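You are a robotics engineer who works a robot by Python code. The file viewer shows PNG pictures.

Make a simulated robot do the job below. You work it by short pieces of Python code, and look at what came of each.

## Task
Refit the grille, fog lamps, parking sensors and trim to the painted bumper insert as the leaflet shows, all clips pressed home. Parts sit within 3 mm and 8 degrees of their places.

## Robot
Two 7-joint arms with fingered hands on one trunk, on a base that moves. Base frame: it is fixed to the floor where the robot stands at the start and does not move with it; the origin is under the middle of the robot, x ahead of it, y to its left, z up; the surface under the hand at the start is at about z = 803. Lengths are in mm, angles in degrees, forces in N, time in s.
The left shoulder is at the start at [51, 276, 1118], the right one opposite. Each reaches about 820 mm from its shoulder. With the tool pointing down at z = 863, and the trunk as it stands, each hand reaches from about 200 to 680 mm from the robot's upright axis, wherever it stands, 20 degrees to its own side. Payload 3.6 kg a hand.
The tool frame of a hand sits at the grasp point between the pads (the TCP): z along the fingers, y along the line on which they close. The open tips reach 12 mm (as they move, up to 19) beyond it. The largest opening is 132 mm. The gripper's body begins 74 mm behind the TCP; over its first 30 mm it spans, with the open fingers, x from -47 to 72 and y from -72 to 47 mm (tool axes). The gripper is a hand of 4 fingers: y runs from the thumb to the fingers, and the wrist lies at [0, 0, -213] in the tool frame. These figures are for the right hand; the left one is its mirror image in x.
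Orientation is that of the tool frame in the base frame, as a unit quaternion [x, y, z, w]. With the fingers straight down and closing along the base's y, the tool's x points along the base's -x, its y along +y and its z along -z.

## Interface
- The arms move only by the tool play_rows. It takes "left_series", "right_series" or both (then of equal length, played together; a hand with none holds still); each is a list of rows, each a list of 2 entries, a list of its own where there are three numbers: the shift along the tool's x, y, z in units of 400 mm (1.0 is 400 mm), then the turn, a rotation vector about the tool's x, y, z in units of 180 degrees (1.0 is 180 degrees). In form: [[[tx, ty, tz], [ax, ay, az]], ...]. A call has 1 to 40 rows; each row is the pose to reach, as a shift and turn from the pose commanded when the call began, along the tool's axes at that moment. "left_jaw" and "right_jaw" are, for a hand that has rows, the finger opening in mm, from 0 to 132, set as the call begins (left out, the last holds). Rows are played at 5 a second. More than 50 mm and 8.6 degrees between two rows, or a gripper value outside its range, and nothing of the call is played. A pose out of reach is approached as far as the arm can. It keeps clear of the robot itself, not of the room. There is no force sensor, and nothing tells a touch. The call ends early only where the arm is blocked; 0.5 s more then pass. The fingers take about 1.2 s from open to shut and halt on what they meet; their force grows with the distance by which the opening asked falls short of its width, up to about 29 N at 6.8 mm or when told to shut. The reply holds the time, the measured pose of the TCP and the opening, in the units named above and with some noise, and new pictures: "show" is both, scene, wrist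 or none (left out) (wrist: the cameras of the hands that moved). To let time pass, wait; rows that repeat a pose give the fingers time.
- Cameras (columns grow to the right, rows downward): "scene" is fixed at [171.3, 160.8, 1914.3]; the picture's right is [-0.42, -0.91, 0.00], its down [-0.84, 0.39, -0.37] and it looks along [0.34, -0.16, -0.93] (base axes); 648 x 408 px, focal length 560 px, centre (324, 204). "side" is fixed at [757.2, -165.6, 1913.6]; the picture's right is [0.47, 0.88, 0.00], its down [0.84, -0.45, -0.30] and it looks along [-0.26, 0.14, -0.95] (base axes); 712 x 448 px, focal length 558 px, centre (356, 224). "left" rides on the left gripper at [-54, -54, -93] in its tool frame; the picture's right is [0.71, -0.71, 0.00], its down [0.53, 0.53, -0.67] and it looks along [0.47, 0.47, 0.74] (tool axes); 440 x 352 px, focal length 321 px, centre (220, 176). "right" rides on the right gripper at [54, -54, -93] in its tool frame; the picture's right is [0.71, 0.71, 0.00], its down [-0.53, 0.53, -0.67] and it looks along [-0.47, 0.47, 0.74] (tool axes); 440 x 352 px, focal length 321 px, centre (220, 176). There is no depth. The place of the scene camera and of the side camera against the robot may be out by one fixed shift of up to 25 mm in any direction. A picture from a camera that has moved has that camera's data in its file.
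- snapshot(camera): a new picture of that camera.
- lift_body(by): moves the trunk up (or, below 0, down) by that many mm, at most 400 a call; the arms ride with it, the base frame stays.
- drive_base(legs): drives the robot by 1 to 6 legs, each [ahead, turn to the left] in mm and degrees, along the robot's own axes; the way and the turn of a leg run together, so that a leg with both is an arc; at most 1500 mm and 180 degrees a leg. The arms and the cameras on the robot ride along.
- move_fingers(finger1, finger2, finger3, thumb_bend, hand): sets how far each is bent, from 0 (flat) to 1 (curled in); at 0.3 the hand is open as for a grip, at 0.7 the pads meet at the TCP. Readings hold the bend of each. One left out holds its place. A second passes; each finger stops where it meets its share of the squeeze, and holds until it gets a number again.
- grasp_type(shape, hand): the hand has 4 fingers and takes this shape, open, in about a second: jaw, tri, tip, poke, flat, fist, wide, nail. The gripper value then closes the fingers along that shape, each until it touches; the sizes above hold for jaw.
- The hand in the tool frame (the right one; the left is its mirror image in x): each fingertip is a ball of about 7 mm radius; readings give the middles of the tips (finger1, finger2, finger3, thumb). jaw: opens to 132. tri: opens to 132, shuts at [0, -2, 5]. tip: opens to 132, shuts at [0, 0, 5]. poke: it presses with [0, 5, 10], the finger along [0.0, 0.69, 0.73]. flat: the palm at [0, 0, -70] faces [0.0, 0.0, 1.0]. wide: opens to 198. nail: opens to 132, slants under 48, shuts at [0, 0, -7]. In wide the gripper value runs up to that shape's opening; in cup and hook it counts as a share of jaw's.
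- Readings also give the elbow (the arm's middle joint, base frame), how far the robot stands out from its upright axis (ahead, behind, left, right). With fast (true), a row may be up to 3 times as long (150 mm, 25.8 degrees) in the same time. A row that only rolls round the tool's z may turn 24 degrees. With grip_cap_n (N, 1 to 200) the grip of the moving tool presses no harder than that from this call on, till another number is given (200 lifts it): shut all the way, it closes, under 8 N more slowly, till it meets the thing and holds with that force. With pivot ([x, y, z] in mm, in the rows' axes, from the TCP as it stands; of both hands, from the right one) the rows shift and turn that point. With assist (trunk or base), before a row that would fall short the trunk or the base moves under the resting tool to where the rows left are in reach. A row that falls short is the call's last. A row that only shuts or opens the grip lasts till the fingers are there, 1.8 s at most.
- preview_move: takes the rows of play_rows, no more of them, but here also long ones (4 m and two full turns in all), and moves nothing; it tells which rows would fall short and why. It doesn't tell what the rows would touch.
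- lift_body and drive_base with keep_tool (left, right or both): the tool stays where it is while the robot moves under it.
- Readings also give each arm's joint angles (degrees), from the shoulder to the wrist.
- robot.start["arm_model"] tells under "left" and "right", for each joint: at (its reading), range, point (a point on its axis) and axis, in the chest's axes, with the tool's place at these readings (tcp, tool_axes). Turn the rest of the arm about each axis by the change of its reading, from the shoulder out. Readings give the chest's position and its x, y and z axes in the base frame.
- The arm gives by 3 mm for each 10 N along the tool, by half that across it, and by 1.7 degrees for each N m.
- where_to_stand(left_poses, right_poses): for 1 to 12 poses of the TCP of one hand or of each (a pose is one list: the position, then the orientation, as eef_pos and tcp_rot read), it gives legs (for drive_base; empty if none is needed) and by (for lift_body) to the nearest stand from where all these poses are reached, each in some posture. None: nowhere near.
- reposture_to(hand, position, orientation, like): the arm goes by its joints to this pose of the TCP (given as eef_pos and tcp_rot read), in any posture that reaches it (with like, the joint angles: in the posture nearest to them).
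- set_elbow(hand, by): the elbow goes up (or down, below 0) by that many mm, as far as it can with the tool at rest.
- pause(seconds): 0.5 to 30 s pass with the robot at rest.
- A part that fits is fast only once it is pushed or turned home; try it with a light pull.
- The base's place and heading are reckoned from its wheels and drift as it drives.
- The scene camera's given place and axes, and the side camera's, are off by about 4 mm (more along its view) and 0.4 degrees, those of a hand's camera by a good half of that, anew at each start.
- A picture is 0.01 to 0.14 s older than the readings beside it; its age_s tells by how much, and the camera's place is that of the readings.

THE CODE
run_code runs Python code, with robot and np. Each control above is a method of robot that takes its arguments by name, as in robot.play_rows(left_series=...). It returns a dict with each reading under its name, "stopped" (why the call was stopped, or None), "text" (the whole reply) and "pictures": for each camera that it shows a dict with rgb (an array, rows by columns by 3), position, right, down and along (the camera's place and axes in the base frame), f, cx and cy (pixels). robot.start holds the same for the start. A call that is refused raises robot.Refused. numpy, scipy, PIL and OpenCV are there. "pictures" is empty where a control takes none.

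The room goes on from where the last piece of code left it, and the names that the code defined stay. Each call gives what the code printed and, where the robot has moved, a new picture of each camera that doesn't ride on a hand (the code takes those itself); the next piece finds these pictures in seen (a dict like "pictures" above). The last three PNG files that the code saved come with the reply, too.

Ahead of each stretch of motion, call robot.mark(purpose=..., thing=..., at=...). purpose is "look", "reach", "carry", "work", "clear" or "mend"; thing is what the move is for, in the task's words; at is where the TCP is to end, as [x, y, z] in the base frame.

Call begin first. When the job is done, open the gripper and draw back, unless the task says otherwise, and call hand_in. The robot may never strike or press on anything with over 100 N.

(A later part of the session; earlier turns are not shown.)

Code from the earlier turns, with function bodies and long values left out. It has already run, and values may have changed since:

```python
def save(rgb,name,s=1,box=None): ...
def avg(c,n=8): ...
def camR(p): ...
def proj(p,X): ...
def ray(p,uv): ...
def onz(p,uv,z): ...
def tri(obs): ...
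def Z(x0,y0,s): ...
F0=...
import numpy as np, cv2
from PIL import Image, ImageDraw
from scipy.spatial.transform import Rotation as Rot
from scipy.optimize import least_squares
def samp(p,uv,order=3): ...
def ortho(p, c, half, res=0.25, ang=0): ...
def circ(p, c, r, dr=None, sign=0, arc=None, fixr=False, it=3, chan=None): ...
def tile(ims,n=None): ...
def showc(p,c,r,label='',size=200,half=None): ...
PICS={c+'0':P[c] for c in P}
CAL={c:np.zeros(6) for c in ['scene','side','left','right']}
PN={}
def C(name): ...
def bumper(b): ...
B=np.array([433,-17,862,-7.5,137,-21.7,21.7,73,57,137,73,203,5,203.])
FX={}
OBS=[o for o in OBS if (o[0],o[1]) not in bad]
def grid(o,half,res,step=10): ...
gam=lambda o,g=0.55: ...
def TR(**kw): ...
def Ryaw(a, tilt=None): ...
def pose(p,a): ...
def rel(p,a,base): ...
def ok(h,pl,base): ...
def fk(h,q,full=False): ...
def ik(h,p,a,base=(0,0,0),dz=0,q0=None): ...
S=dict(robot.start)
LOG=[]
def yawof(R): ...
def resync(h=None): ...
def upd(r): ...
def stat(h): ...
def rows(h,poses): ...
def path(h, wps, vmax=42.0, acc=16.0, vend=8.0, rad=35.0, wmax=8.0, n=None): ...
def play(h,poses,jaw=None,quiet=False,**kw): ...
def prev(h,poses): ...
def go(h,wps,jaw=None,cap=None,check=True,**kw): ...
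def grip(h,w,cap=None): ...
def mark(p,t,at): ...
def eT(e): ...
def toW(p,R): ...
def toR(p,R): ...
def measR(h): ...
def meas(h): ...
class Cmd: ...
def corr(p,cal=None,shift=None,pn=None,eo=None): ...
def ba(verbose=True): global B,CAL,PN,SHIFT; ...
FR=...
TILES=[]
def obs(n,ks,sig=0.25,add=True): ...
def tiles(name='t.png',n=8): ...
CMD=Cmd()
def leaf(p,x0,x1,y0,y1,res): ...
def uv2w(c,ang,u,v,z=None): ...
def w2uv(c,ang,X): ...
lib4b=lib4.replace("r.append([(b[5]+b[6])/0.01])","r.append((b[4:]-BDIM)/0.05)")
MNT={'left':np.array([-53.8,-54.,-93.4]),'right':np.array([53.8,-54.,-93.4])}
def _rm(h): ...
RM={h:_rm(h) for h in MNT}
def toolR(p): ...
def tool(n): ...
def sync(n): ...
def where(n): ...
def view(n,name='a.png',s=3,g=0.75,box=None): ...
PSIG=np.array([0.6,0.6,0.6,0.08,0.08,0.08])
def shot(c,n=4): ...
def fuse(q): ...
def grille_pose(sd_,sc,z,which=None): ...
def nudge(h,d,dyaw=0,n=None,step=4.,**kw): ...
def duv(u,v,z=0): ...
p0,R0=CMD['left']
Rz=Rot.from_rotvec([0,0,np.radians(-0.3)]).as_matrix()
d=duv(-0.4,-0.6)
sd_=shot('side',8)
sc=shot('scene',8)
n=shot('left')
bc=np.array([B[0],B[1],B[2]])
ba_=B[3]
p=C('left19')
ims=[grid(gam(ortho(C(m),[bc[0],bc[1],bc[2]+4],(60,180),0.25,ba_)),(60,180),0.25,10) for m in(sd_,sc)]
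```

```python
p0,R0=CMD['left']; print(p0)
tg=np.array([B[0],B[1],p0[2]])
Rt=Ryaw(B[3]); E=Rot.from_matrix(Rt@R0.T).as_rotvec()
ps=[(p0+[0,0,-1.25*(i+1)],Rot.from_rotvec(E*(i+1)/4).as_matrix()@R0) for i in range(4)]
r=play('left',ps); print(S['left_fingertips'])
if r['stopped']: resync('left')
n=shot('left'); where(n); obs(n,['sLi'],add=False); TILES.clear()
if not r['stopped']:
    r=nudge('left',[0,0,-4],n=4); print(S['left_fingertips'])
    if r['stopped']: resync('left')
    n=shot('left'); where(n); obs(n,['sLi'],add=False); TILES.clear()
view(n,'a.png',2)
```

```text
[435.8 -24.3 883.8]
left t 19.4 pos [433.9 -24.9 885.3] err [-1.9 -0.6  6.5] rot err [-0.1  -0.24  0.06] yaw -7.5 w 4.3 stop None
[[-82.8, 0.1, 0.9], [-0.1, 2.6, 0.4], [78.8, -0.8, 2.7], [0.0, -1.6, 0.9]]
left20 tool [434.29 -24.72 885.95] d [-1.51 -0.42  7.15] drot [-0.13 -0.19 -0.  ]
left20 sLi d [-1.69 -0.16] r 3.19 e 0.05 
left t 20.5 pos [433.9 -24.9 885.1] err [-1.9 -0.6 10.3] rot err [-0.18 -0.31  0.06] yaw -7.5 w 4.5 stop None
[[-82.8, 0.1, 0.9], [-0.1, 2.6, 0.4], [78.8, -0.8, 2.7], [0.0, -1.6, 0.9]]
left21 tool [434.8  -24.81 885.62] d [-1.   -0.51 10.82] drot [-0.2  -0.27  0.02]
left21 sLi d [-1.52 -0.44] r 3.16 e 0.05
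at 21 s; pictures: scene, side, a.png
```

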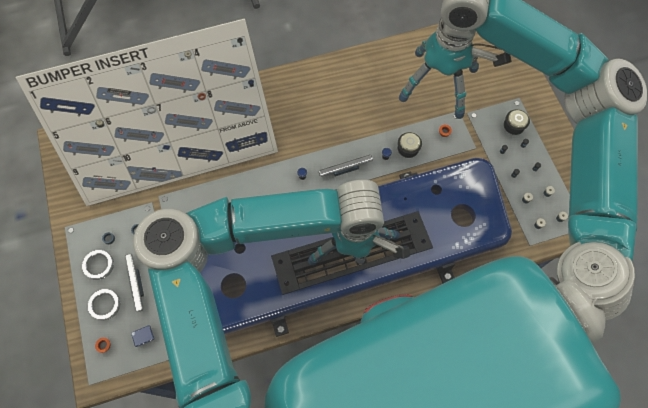

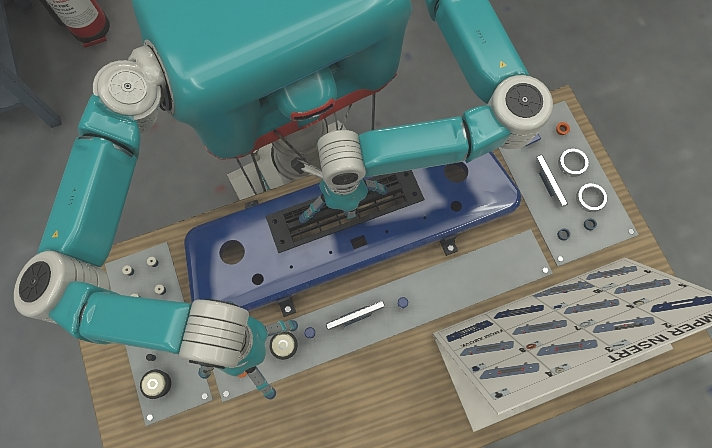

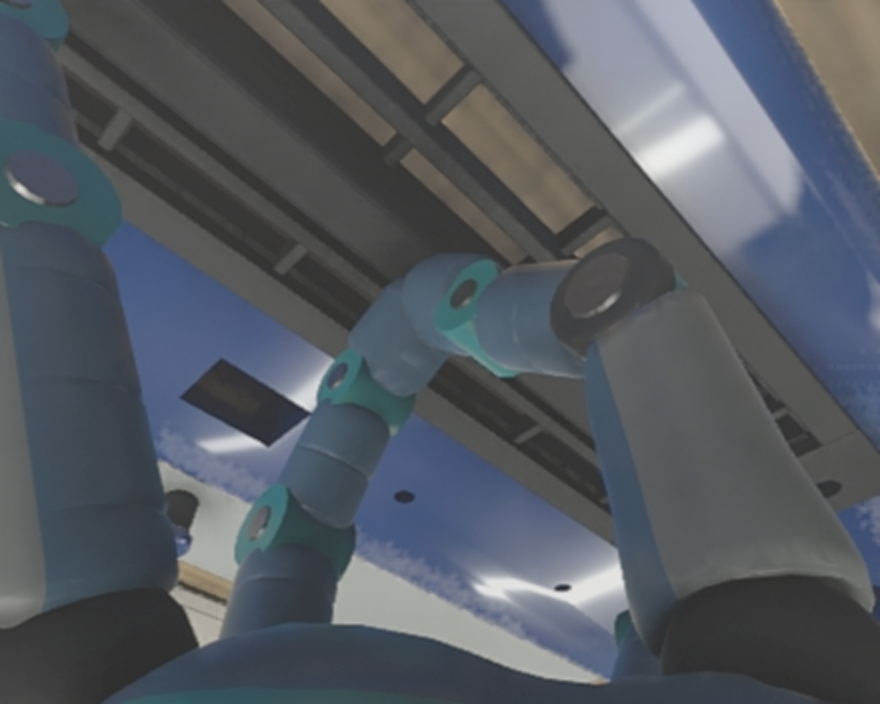

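```python
mark('clear','grille',[520,400,960])
p0=CMD['left'][0]
r=go('left',[([p0[0],p0[1],950],None),([520,400,960],30)],jaw=85,acc=20,rad=50)
print(S['left_fingertips'])
nl=shot('left'); where(nl); view(nl,'a.png',3)
sd_=shot('side',8); sc=shot('scene',8); G0=(0.5,-0.3)
bc=np.array([B[0],B[1],B[2]]); ba_=B[3]
gp=grille_pose(sd_,sc,B[2]+4.2)
for dz in (0,60,100):
    print(dz)
    for h,p,a in [('right',[396,-158,870],90),('right',[396,-158,905],90),('right',[432,115,870],90),('right',[476,109,905],90),('right',[338,-408,822],90),('right',[338,-408,905],90),('right',[332,-458,822],90),('right',[510,-480,820],90),('right',[610,-250,840],90)]:
        print('  ',h,p,*ik(h,p,a,(135,0,0),dz))
```

```text
left t 23.9 pos [519.3 401.3 956.9] err [-0.7  1.3 -3.1] rot err [-0.3   0.17  0.1 ] yaw 30.1 w 85.3 stop None
[[-95.3, 0.1, -7.7], [-0.5, 49.4, 5.0], [95.1, 0.3, -9.7], [-0.8, -49.0, 5.6]]
left22 tool [519.34 401.04 957.27] d [-0.66  1.04 -2.73] drot [-0.28  0.26  0.12]
Lf side23 [ 0.34 -0.25] 4.62 0.08
Lf scene24 [ 0.66 -0.39] 4.42 0.11
Ln side23 [ 0.35 -0.36] 4.7 0.17
Ln scene24 [ 0.88 -0.16] 4.79 0.19
Rf side23 [ 0.3 -0.4] 4.58 0.22
Rf scene24 [ 0.67 -0.71] 4.55 0.12
Rn side23 [ 0.13 -0.78] 4.83 0.17
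Rn scene24 [ 0.5  -1.05] 4.34 0.22
u,v,z,yaw,tilt [  0.5   -0.48 864.83  -0.03  -0.09] 0.1929158843328196
0
   right [396, -158, 870] [ 70.  50. -66. 143.  82. -95.  16.] 0.0 [ 303. -442.  -21.]
   right [396, -158, 905] [ 76.  51. -63. 144.  90. -95.  17.] 0.0 [ 306. -440.   10.]
   right [432, 115, 870] [102.   5. -84.  91.  95. -78.  15.] 0.0 [ 329. -164.   62.]
   right [476, 109, 905] [104.   8. -80.  85.  98. -82.   7.] 0.0 [ 332. -178.   75.]
   right [338, -408, 822] [-32. 147. -14. 144.  79. -16. -28.] 7.1 [ 134. -470.  221.]
   right [338, -408, 905] [  2. 147. -29. 144. 126. -35. -72.] 19.7 [  38. -464.  256.]
   right [332, -458, 822] [  2. 128. -43. 142.  84. -34. -49.] 0.0 [  38. -539.  180.]
   right [510, -480, 820] [ 37.  93. -50. 110.  89. -72. -62.] 0.0 [ 107. -585.   28.]
   right [610, -250, 840] [ 68.  57. -65. 100.  83. -87. -33.] 0.0 [ 281. -474.  -13.]
60
   right [396, -158, 870] [ 63.  48. -74. 141.  70. -92.  13.] 0.0 [ 293. -445.  -61.]
   right [396, -158, 905] [ 66.  49. -69. 143.  77. -95.  15.] 0.0 [ 298. -443.  -43.]
   right [432, 115, 870] [ 99.   2. -91.  88.  92. -71.  15.] 0.0 [ 328. -155.   36.]
   right [476, 109, 905] [ 99.   5. -86.  84.  93. -77.   7.] 0.0 [ 334. -173.   42.]
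   right [338, -408, 822] [ -8. 100. -29. 143.  63. -59. -34.] 0.0 [  34. -593.   39.]
   right [338, -408, 905] [-23. 147. -19. 144. 102. -19. -50.] 12.8 [ 110. -467.  236.]
   right [332, -458, 822] [-17. 113. -28. 137.  68. -41. -40.] 0.0 [  43. -577.  105.]
   right [510, -480, 820] [ 32.  86. -51. 106.  82. -68. -61.] 0.0 [ 116. -582.   -9.]
   right [610, -250, 840] [ 64.  54. -68.  97.  77. -82. -35.] 0.0 [ 281. -468.  -43.]
100
   right [396, -158, 870] [ 55.  46. -74. 137.  61. -93.   9.] 0.0 [ 276. -447. -103.]
   right [396, -158, 905] [ 63.  48. -74. 140.  69. -92.  13.] 0.0 [ 292. -445.  -64.]
   right [432, 115, 870] [ 92.  -1. -92.  85.  85. -72.  15.] 0.0 [ 327. -156.   -6.]
   right [476, 109, 905] [ 97.   3. -91.  82.  92. -72.   7.] 0.0 [ 332. -166.   27.]
   right [338, -408, 822] [  2.  94. -45. 139.  55. -58. -32.] 0.0 [  44. -595.    5.]
   right [338, -408, 905] [-38. 147. -10. 144.  60. -16.  -9.] 1.9 [ 150. -473.  208.]
   right [332, -458, 822] [-11. 101. -35. 133.  61. -47. -42.] 0.0 [  30. -593.   44.]
   right [510, -480, 820] [ 29.  81. -50. 102.  77. -67. -62.] 0.0 [ 121. -578.  -39.]
   right [610, -250, 840] [ 62.  51. -72.  93.  75. -77. -35.] 0.0 [ 282. -461.  -57.]
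at 24 s; pictures: scene, side, a.png
```

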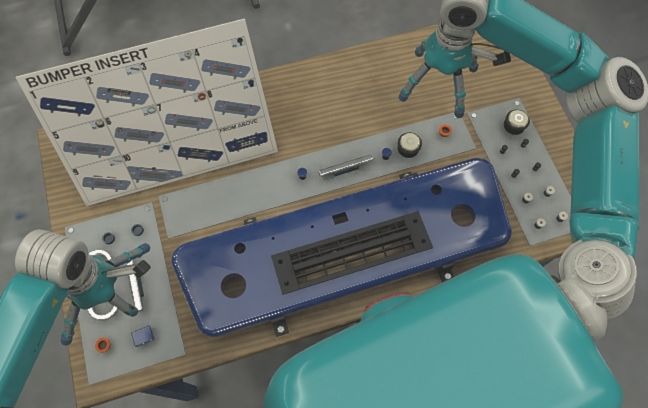

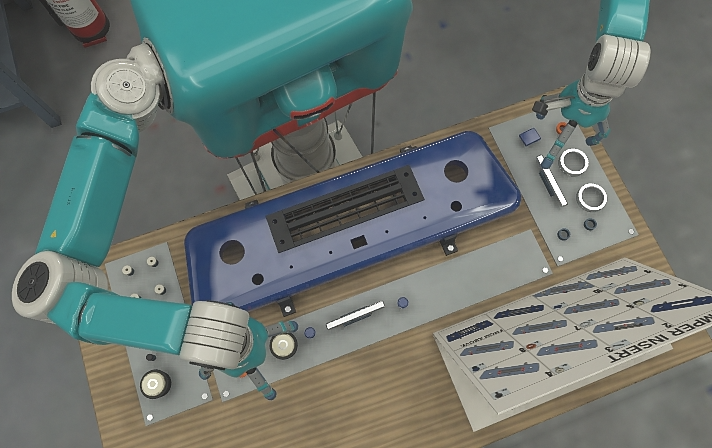

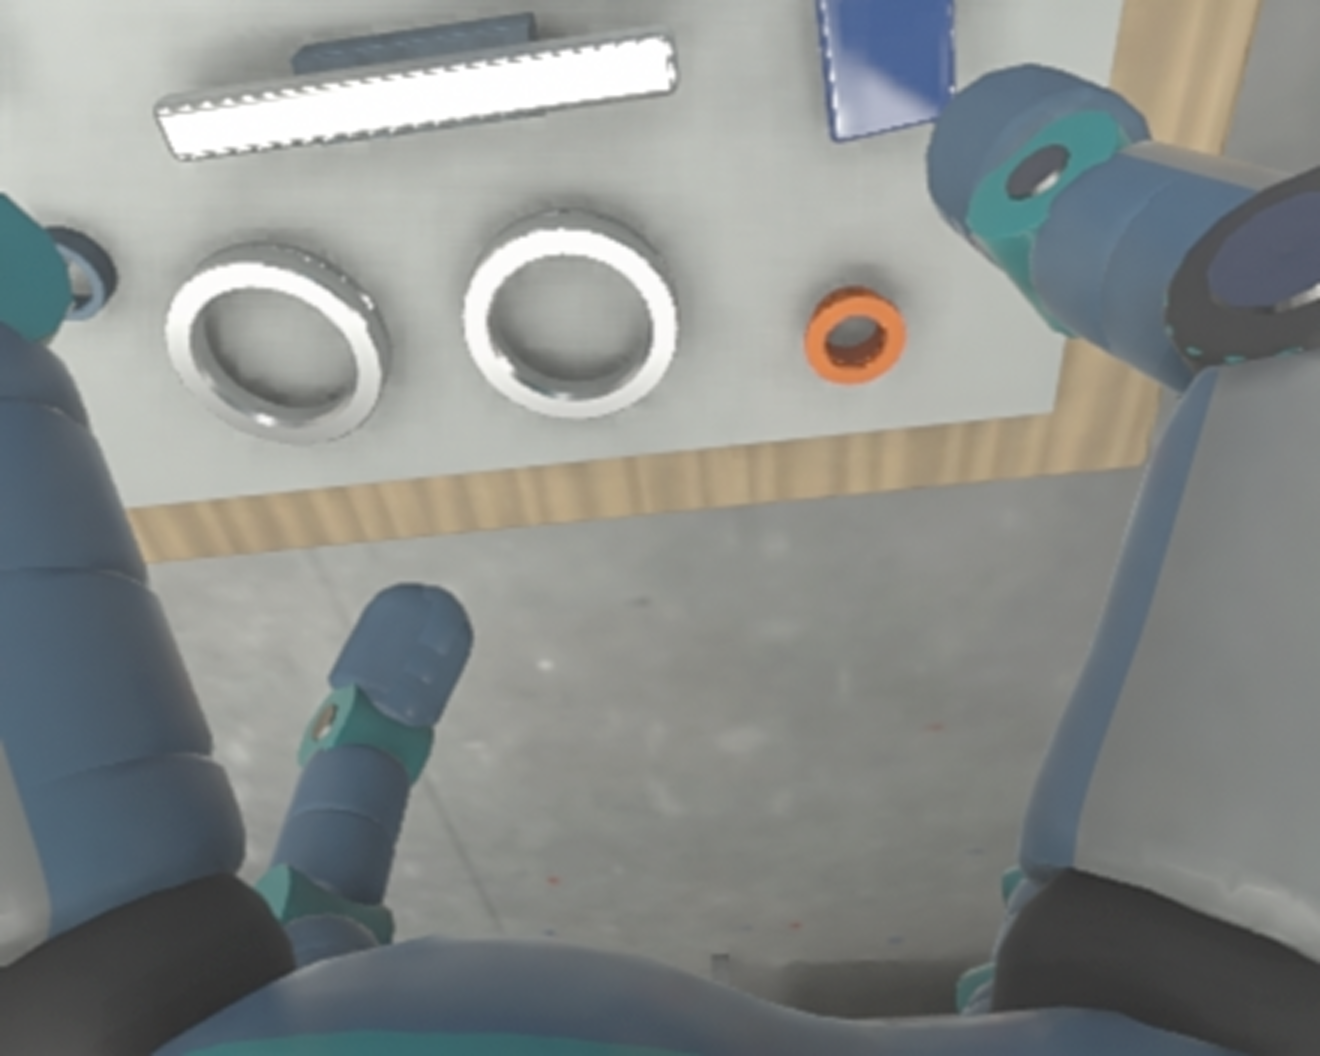

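```python
for k in ['riv1','riv2','riv3','riv4']: print(k,FX[k])
X=FX['riv2']
mark('reach','rivet body',[X[0],X[1],X[2]+3])
r=upd(robot.lift_body(by=110,keep_tool='both')); resync(); print(r['text'])
ps=path('right',[([X[0]+20,X[1],905],90),([X[0],X[1],X[2]+42],90)]); print(prev('right',ps))
```

```text
riv1 [ 331.06 -458.86  821.  ]
riv2 [ 390.7  -466.78  821.01]
riv3 [ 397.14 -417.07  821.01]
riv4 [ 337.64 -409.35  821.01]
t: 26.2
left_eef_pos: [519.0, 400.8, 956.6]
left_tcp_rot: [0.499, 0.866, -0.003, -0.001]
left_width: 85.3
left_shape: tip
left_bend: [0.06, 0.44, 0.06, 0.44]
left_fingertips: [[-95.3, 0.1, -7.7], [-0.5, 49.4, 5.0], [95.1, 0.3, -9.7], [-0.8, -49.0, 5.6]]
left_joint angles: [52.5, 85.3, -60.3, 115.2, -91.8, 78.1, -107.6]
left_elbow: [295.0, 570.0, 1230.5]
right_eef_pos: [618.9, -283.9, 1027.3]
right_tcp_rot: [-0.001, 1.0, 0.0, -0.001]
right_width: 131.8
right_shape: jaw
right_bend: [0.3, 0.3, 0.3, 0.3]
right_fingertips: [[71.7, -0.4, 5.3], [-0.2, 71.9, 4.9], [-72.4, 0.2, 4.8], [0.1, -73.0, 4.5]]
right_joint angles: [62.9, 55.6, -46.1, 96.4, 81.7, -103.7, -40.8]
right_elbow: [417.2, -478.8, 1174.9]
trunk travel left (down, up): [-490.0, 186.0]
robot x, y, heading: [126.4, -2.4, 0.1]
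stands out: [564.0, 258.0, 640.0, 553.0]
chest position: [137.6, -0.5, 1212.5]
chest axes: [[0.9999, 0.0012, -0.0127], [-0.0012, 1.0, 0.0], [0.0127, 0.0, 0.9999]]
every row is in reach
right fingertips at the last pose, as now bent (base frame): [[318.0, -467.0, 860.0], [390.0, -395.0, 860.0], [462.0, -467.0, 860.0], [390.0, -540.0, 860.0]]
at 26 s; pictures: scene, side
```

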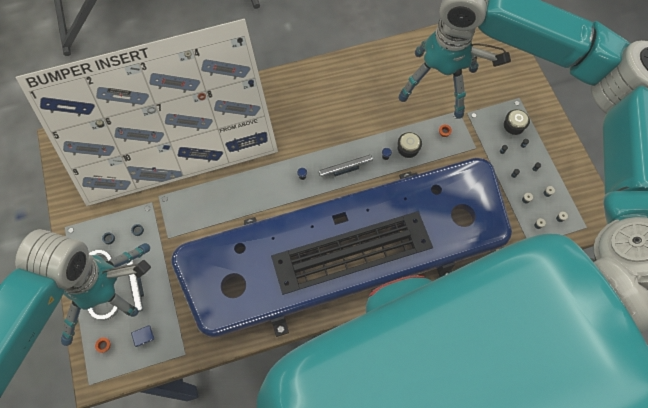

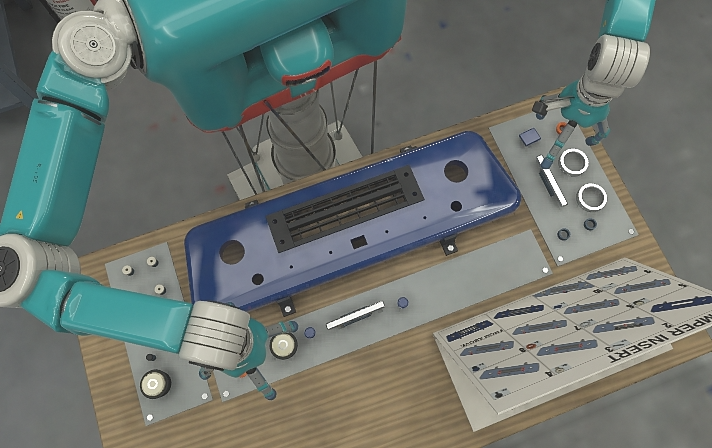

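```python
r=go('right',[([X[0]+10,X[1],905],90),([X[0],X[1],X[2]+32],90)],jaw=40)
print(S['right_fingertips'],S['right_joint angles'])
n=shot('right'); where(n); view(n,'a.png',3)
obs(n,['riv1','riv2','riv3','riv4'],add=False); tiles()
```

```text
right t 29.5 pos [ 390.1 -467.9  856.5] err [-0.6  -1.12  3.49] rot err [-0.11  0.11  0.11] yaw 90.1 w 40.0 stop None
[[27.4, 0.2, 5.5], [-0.2, 26.4, 4.7], [-26.6, 0.2, 4.4], [0.5, -27.1, 5.1]] [13.0, 98.7, -49.8, 125.6, 73.8, -54.4, -50.2]
right25 tool [ 390.28 -468.05  855.48] d [-0.42 -1.27  2.46] drot [-0.1   0.16  0.07]
right25 riv1 d [-0.06 -0.44] r 8.98 e 0.1 
right25 riv2 d [ 0.2  -0.52] r 8.98 e 0.08 
right25 riv3 d [-0.22 -0.08] r 8.54 e 0.22 BAD
right25 riv4 d [0.36 0.15] r 9.39 e 0.12
at 30 s; pictures: scene, side, a.png, t.png
```

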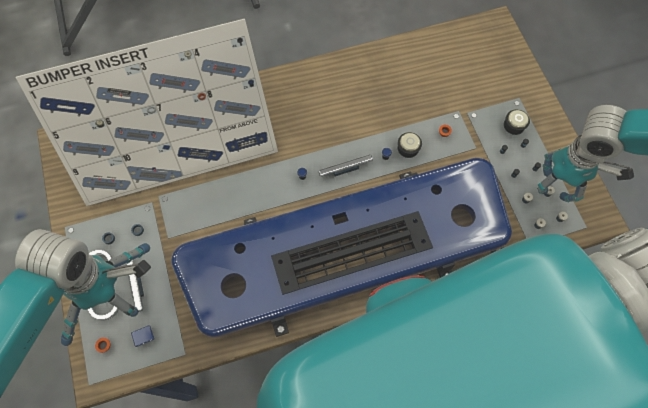

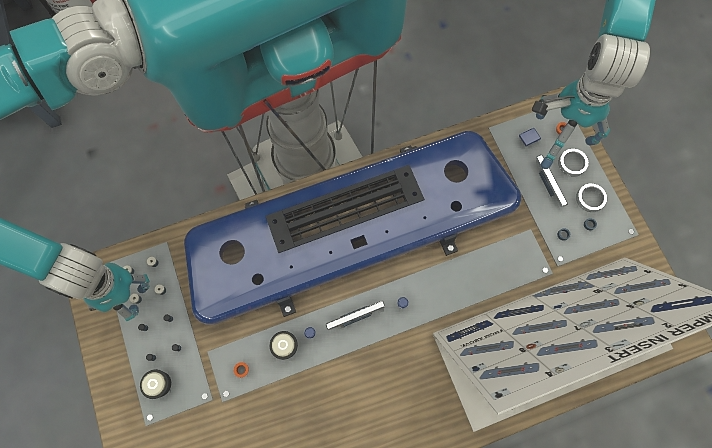

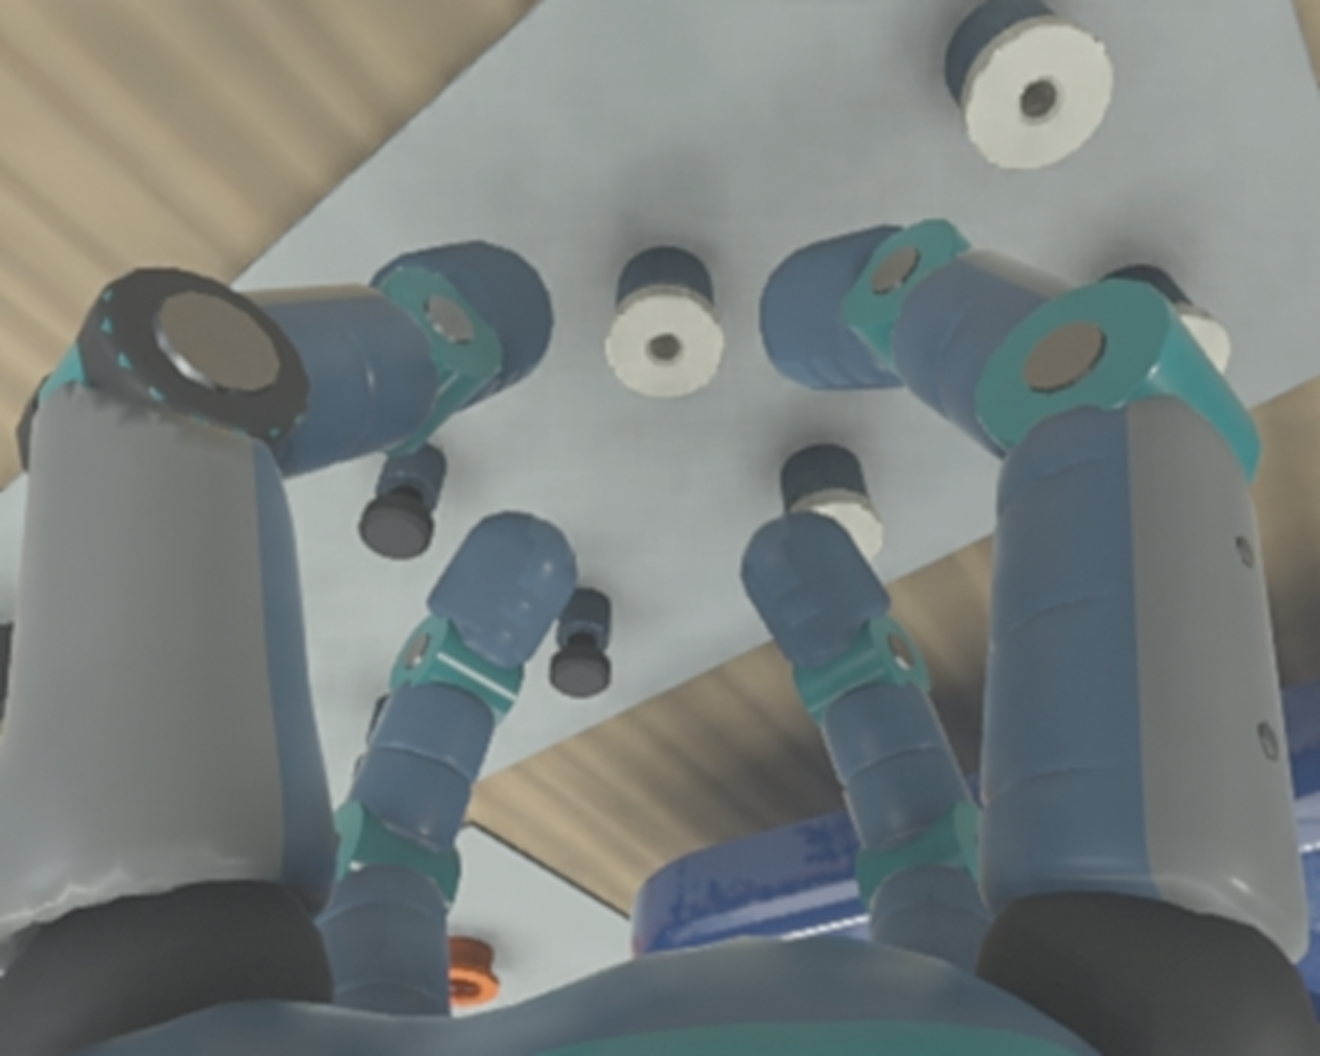

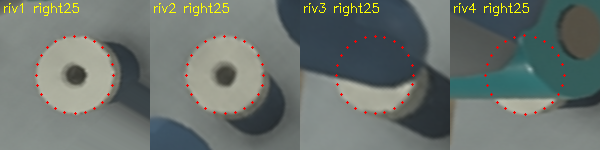

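```python
obs('right25',['riv1','riv2']); TILES.clear()
ba()
def overlay(n,circles,c,s=10,half=30,g=0.7):
    p=C(n); u=proj(p,c); x0,y0=int(u[0]-half),int(u[1]-half)
    xs=(np.arange(2*half*s)+0.5)/s; UV=np.stack(np.meshgrid(x0+xs,y0+xs),-1)
    im=np.ascontiguousarray(gam(np.clip(samp(p,UV),0,255),g))
    cols=[(255,0,0),(0,255,0),(0,128,255),(255,255,0),(255,0,255),(0,255,255)]
    for i,(cc,r) in enumerate(circles):
        t=np.radians(np.arange(0,360,8)); q=(proj(p,np.array(cc)+r*np.stack([np.cos(t),np.sin(t),0*t],1))-[x0,y0])*s
        for a in q: cv2.circle(im,(int(a[0]),int(a[1])),1,cols[i%6],-1)
    return im
X=FX['riv2']; Zv=np.array([0,0,1.])
ims=[overlay('right25',[(X,9),(X-3*Zv,9),(X-18.5*Zv,7.5),(X,2.5),(X,3.3)],X-8*Zv,9,34)]
X1=FX['riv1']; ims.append(overlay('right25',[(X1,9),(X1-3*Zv,9),(X1-18.5*Zv,7.5),(X1,2.5),(X1,3.3)],X1-8*Zv,9,34))
for k,uv in (('pin1',(396/3,530/3)),('pin2',(580/3,673/3))):
    Y,e=TR(side0=F0[k]['side']+0.1,scene0=F0[k]['scene']+0.1,right25=uv); print(k,Y,e); FX[k]=Y
    c,rr,e=circ(C('right25'),Y,6,1.5,0); print(c,rr,e)
    ims.append(overlay('right25',[(c,6),(c-4*Zv,6),(c-19*Zv,5.5),(c-10*Zv,2.3)],c-8*Zv,12,25))
Image.fromarray(tile(ims,2)).save('a.png')
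```

```text
right25 riv1 d [-0.06 -0.44] r 8.98 e 0.1 
right25 riv2 d [ 0.2  -0.52] r 8.98 e 0.08 
scene [ 0.4   0.93 -1.31  0.03 -0.16  0.1 ] [2.31 2.68 3.93 0.15 0.12 0.08]
side [ 0.29  1.15  0.5  -0.22 -0.19  0.06] [2.31 2.69 3.87 0.18 0.12 0.08]
left [ 0.68  0.89  2.67  0.11  0.05 -0.11] [0.73 1.04 1.19 0.13 0.13 0.1 ]
right [-0.28 -0.1  -1.37  0.1  -0.06 -0.04] [0.92 1.1  1.38 0.12 0.13 0.13]
EO {0: array([0.07, 0.17, 0.11]), 1: array([0., 0., 0.])} B [434.95 -23.91 859.81  -7.5  138.   -22.    22.    74.    58.   138.    74.   205.     6.   235.  ] sd [0.63 0.53 1.49 0.09] cost 8.6 301
big []
pn {'left9': [0.21, -0.11, -0.22, -0.02, 0.0, -0.02], 'right0': [-0.04, -0.05, 0.26, 0.01, -0.0, 0.01], 'right2': [0.02, -0.17, -0.17, -0.03, 0.0, -0.01], 'right25': [0.01, 0.14, -0.05, 0.0, 0.0, 0.0]}
pin1 [ 450.34 -474.88  822.19] [[-0.0, 0.0], [0.0, -0.1], [0.3, -0.1]]
[ 451.39 -474.56  822.19] 6.458508188502707 0.05983963585023429
pin2 [ 456.7  -425.45  821.96] [[-0.1, -0.2], [-0.2, -0.1], [-0.0, -0.3]]
[ 457.97 -424.34  821.96] 6.530438945166063 0.08580681486400943
at 30 s; pictures: a.png
```

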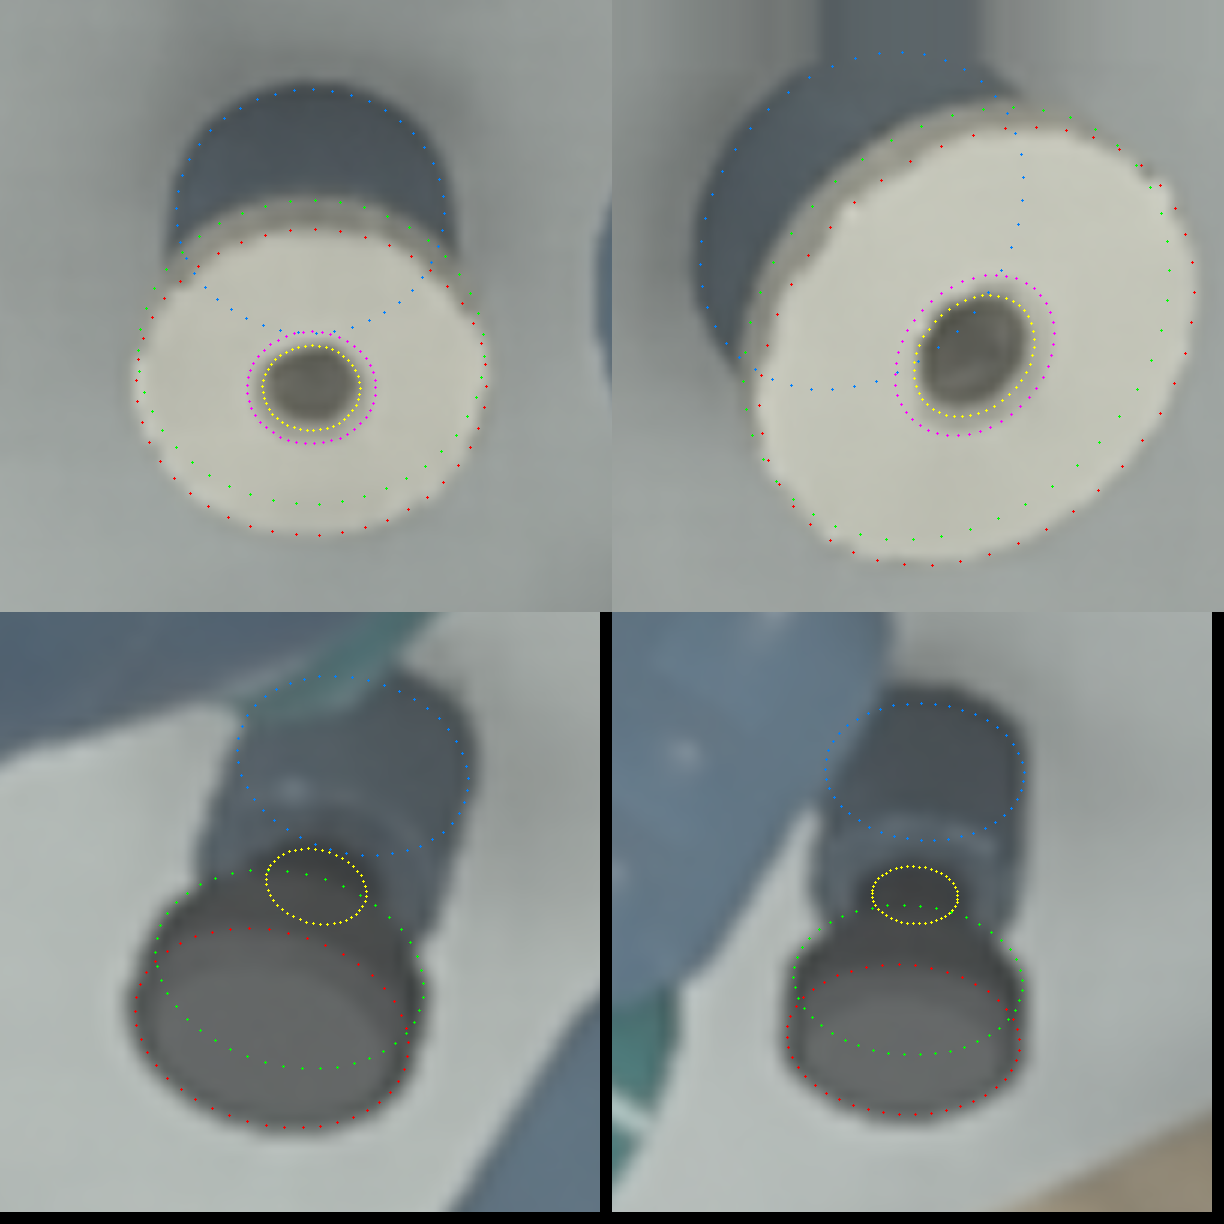

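```python
def camtool(h):
    # the camera in the tool frame, with its fitted mount error
    return dict(position=MNT[h]+RM[h]@CAL[h][:3],**dict(zip(['right','down','along'],(RM[h]@Rot.from_rotvec(np.radians(CAL[h][3:])).as_matrix()).T)),f=320.9,cx=220.,cy=176.)
def tipsover(n,tips=None,s=4,box=(100,60,340,260),r=7):
    p=PICS[n]; ct=camtool(p['cam']); tips=p['tips'] if tips is None else np.array(tips,float)
    x0,y0,x1,y1=box; im=np.ascontiguousarray(cv2.resize(gam(p['rgb'][y0:y1,x0:x1],0.7),None,fx=s,fy=s,interpolation=cv2.INTER_CUBIC))
    for c in tips:
        d=c-ct['position']; d/=np.linalg.norm(d); a=np.cross(d,[0,0,1]); a/=np.linalg.norm(a); b=np.cross(d,a)
        t=np.radians(np.arange(0,360,6)); q=(proj(ct,c+r*(np.outer(np.cos(t),a)+np.outer(np.sin(t),b)))-[x0,y0])*s
        for u in q: cv2.circle(im,(int(u[0]),int(u[1])),1,(255,0,0),-1)
    return im
Image.fromarray(tipsover('right25',[[27,0,5],[0,27,5],[-27,0,5],[0,-27,5]],6)).save('a.png')
Image.fromarray(tipsover('left6',[[0,20.2,5],[0,-20.2,5]],6)).save('b.png')
```

```text
at 30 s; pictures: a.png, b.png
```

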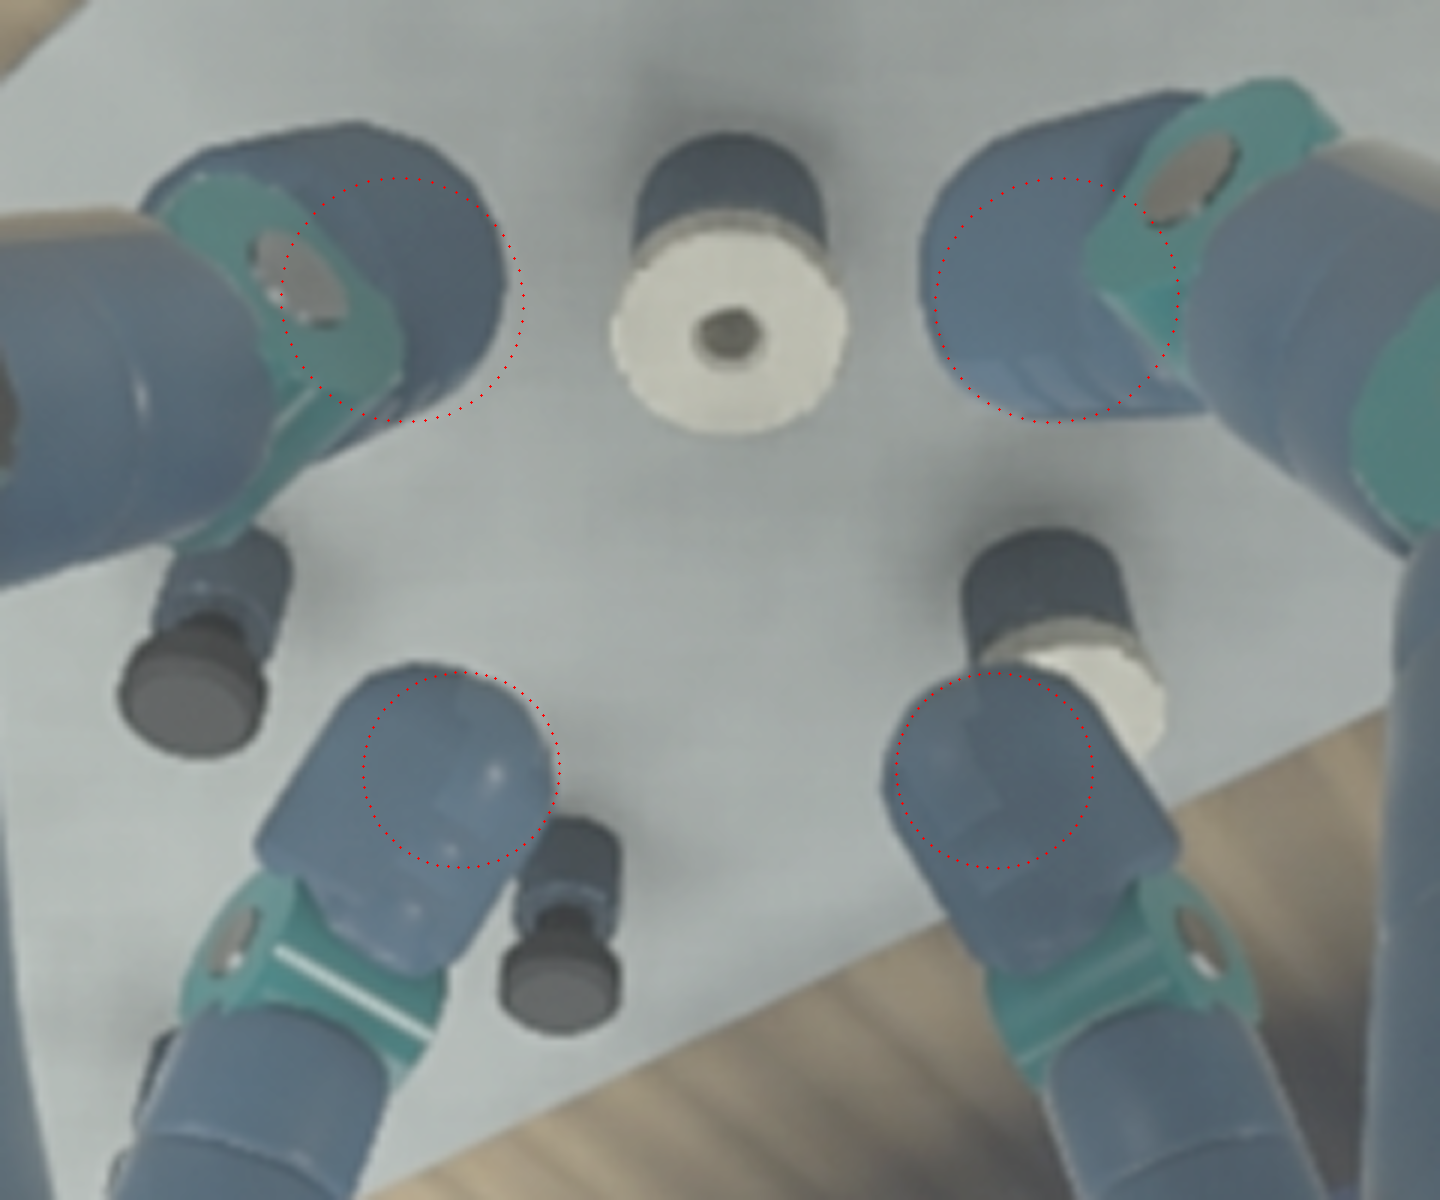

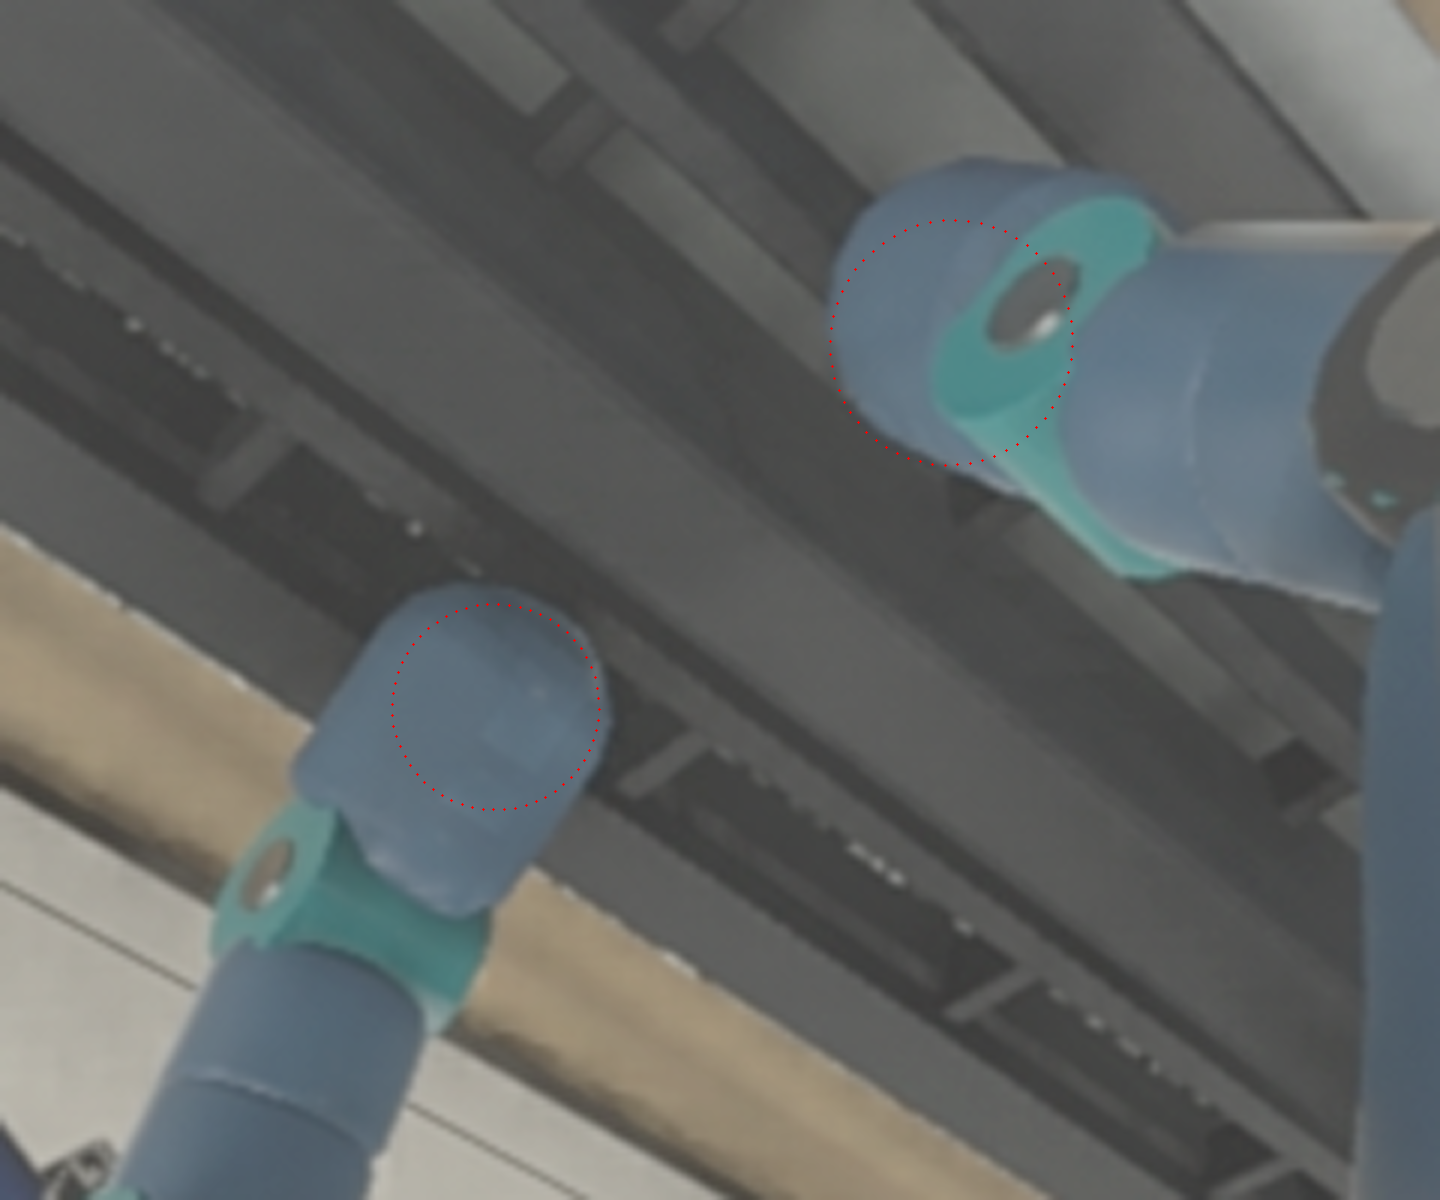

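```python
lib4c=lib4b.replace("r.append(sh/15);","r.append(sh/15); r.append([(cal[c][i]-v)/sg for (c,i),(v,sg) in CPRI.items()]);")
exec(lib4c[lib4c.index('ZPRI={}'):lib4c.index('FR=dict')])
CPRI={('right',0):(0.55,0.15)}
FR.update(pin1=(6.4,0),pin2=(6.4,0))
ba()
lib7=r'''
def locate(n,extra=[]):
    p=PICS[n]; ob=[(FX[o[1]],o[2],o[3]) for o in OBS if o[0]==n]+list(extra)
    if not ob: return
    def f(x):
        q=corr(p,pn=x); return np.concatenate([(proj(q,X)-u)/s for X,u,s in ob]+[x/PSIG])
    s=least_squares(f,np.zeros(6),loss='soft_l1',f_scale=2); PN[n]=s.x; print('pn',s.x,'res',np.abs(s.fun[:-6]).max().round(1))
def tool(n):
    q=C(n); h=q['cam']; ct=camtool(h); R=camR(q)@camR(ct).T; return q['position']-R@ct['position'],R
def move_to(h,tg,yaw=None,n=None,jaw=None,cap=None,vmax=20,acc=8,vend=4):
    ps=path(h,[(tg,yaw)],vmax=vmax,acc=acc,vend=vend,n=n)
    r=play(h,ps,jaw,**({'grip_cap_n':cap} if cap else {}))
    if r['stopped']: resync(h)
    return r
'''
exec(lib7)
X=FX['riv2']; print(X)
sync('right25')
move_to('right',X+[0,0,3.5],90,jaw=30)
n=shot('right'); obs(n,['riv2','riv1'],add=False); TILES.clear(); where(n); view(n,'a.png',3)
```

```text
scene [ 0.21  0.97 -1.38  0.03 -0.15  0.14] [2.3  2.68 3.93 0.15 0.12 0.07]
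side [ 0.1   1.19  0.44 -0.22 -0.18  0.1 ] [2.3  2.69 3.87 0.18 0.12 0.07]
left [ 0.9   0.89  2.66  0.09  0.02 -0.1 ] [0.69 1.04 1.19 0.13 0.13 0.1 ]
right [ 0.53 -0.22 -1.65  0.08 -0.13 -0.05] [0.15 1.09 1.35 0.12 0.1  0.13]
EO {0: array([0.15, 0.21, 0.11]), 1: array([0., 0., 0.])} B [434.72 -23.76 859.95  -7.54 138.   -22.    22.    74.    58.   138.    74.   205.     6.   235.  ] sd [0.57 0.5  1.48 0.08] cost 9.0 302
big []
pn {'left9': [0.15, -0.08, -0.23, -0.02, 0.01, -0.02], 'right0': [-0.02, -0.13, 0.25, 0.01, 0.0, 0.01], 'right2': [0.07, -0.23, -0.16, -0.04, -0.0, -0.02], 'right25': [0.08, 0.11, -0.04, 0.0, -0.0, -0.0]}
[ 390.41 -466.76  821.17]
sync right25 tool [ 390.37 -467.94  855.44] d [-0.33 -1.16  2.43] drot [-0.1   0.16  0.07]
right t 31.0 pos [ 389.  -465.9  824.9] err [-1.41  0.86  0.23] rot err [0.   0.11 0.11] yaw 90.1 w 30.3 stop None
right26 riv2 d [0.05 1.35] r 8.97 e 0.09 
right26 riv1 d [-0.53  1.28] r 8.93 e 0.09 
right26 tool [ 389.7  -465.85  825.39] d [-0.71  0.92  0.72] drot [-0.05  0.19  0.1 ]
at 31 s; pictures: scene, side, a.png
```

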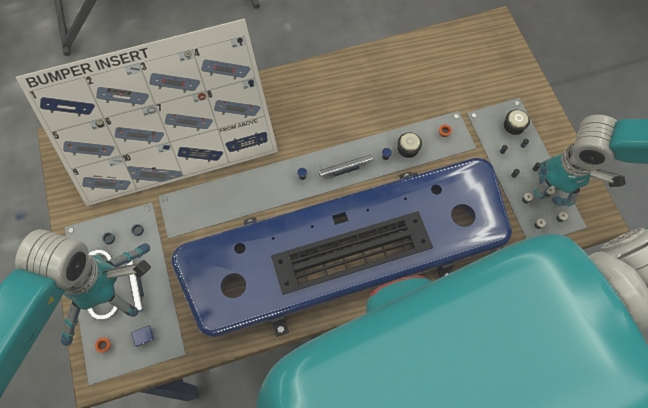

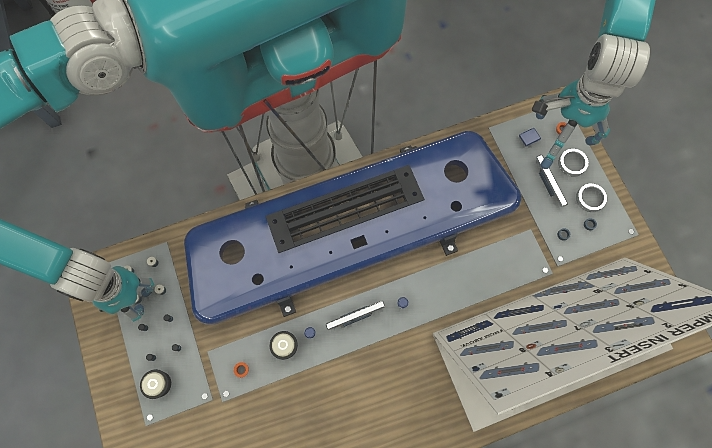

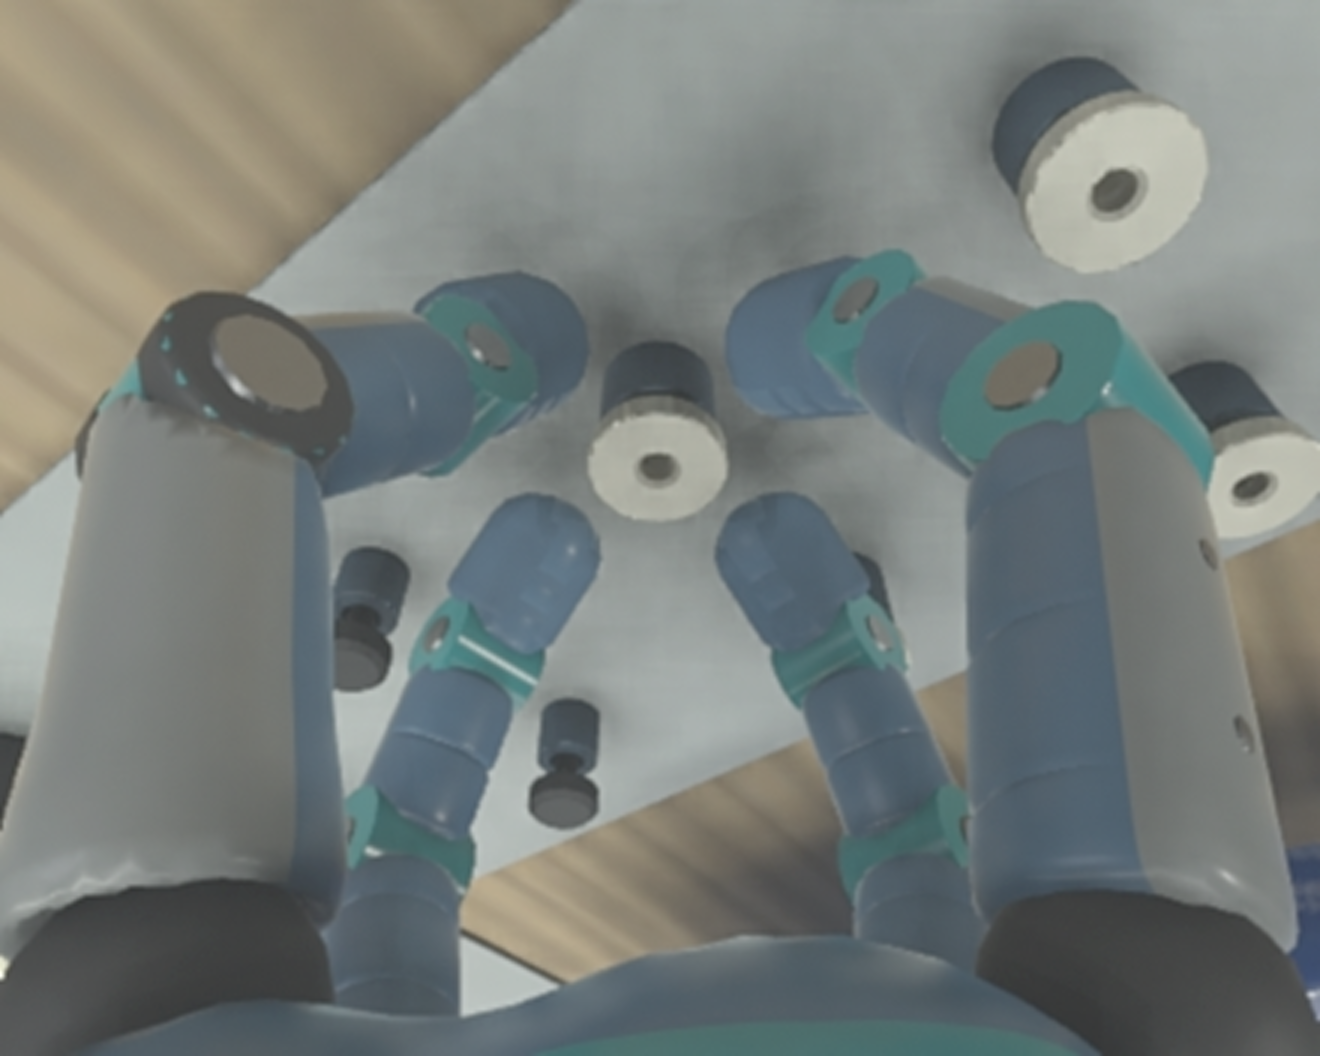

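```python
obs('right26',['riv2','riv1']); TILES.clear(); locate('right26')
t,R=where('right26'); print('in tool',R.T@(FX['riv2']-t))
grip('right',0,cap=14); print(S['right_fingertips'])
n1=shot('right')
mark('carry','rivet body',FX['hRf']+[0,0,20])
p0=CMD['right'][0]
move_to('right',p0+[0,0,30],None,vmax=14,acc=6,vend=8); print(S['right_fingertips'])
n=shot('right'); where(n)
Image.fromarray(tile([tipsover(m,None,5,(150,80,290,230)) for m in(n1,n)],2)).save('a.png')
```

```text
right26 riv2 d [0.05 1.35] r 8.97 e 0.09 
right26 riv1 d [-0.53  1.28] r 8.93 e 0.09 
pn [ 0.44 -0.72 -0.81 -0.03  0.01 -0.04] res 0.6
right26 tool [ 390.16 -466.66  824.53] d [-0.24  0.1  -0.13] drot [-0.08  0.2   0.06]
in tool [-0.26 -0.1   3.37]
right t 32.2 pos [ 389.4 -465.8  825.1] err [-1.01  0.96  0.43] rot err [0.   0.11 0.11] yaw 90.1 w 13.7 stop None
[[12.8, -0.2, 5.1], [0.2, 13.1, 5.4], [-12.8, -0.5, 5.4], [0.1, -12.4, 4.5]]
right t 33.4 pos [ 388.9 -464.1  855.2] err [-1.51  2.66  0.53] rot err [0.   0.11 0.11] yaw 90.1 w 13.8 stop None
[[12.8, -0.2, 5.1], [0.2, 13.1, 5.4], [-13.4, 0.2, 5.1], [0.1, -12.4, 4.5]]
right28 tool [ 389.41 -464.84  855.08] d [-1.    1.93  0.41] drot [-0.02  0.13  0.07]
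at 33 s; pictures: scene, side, a.png
```

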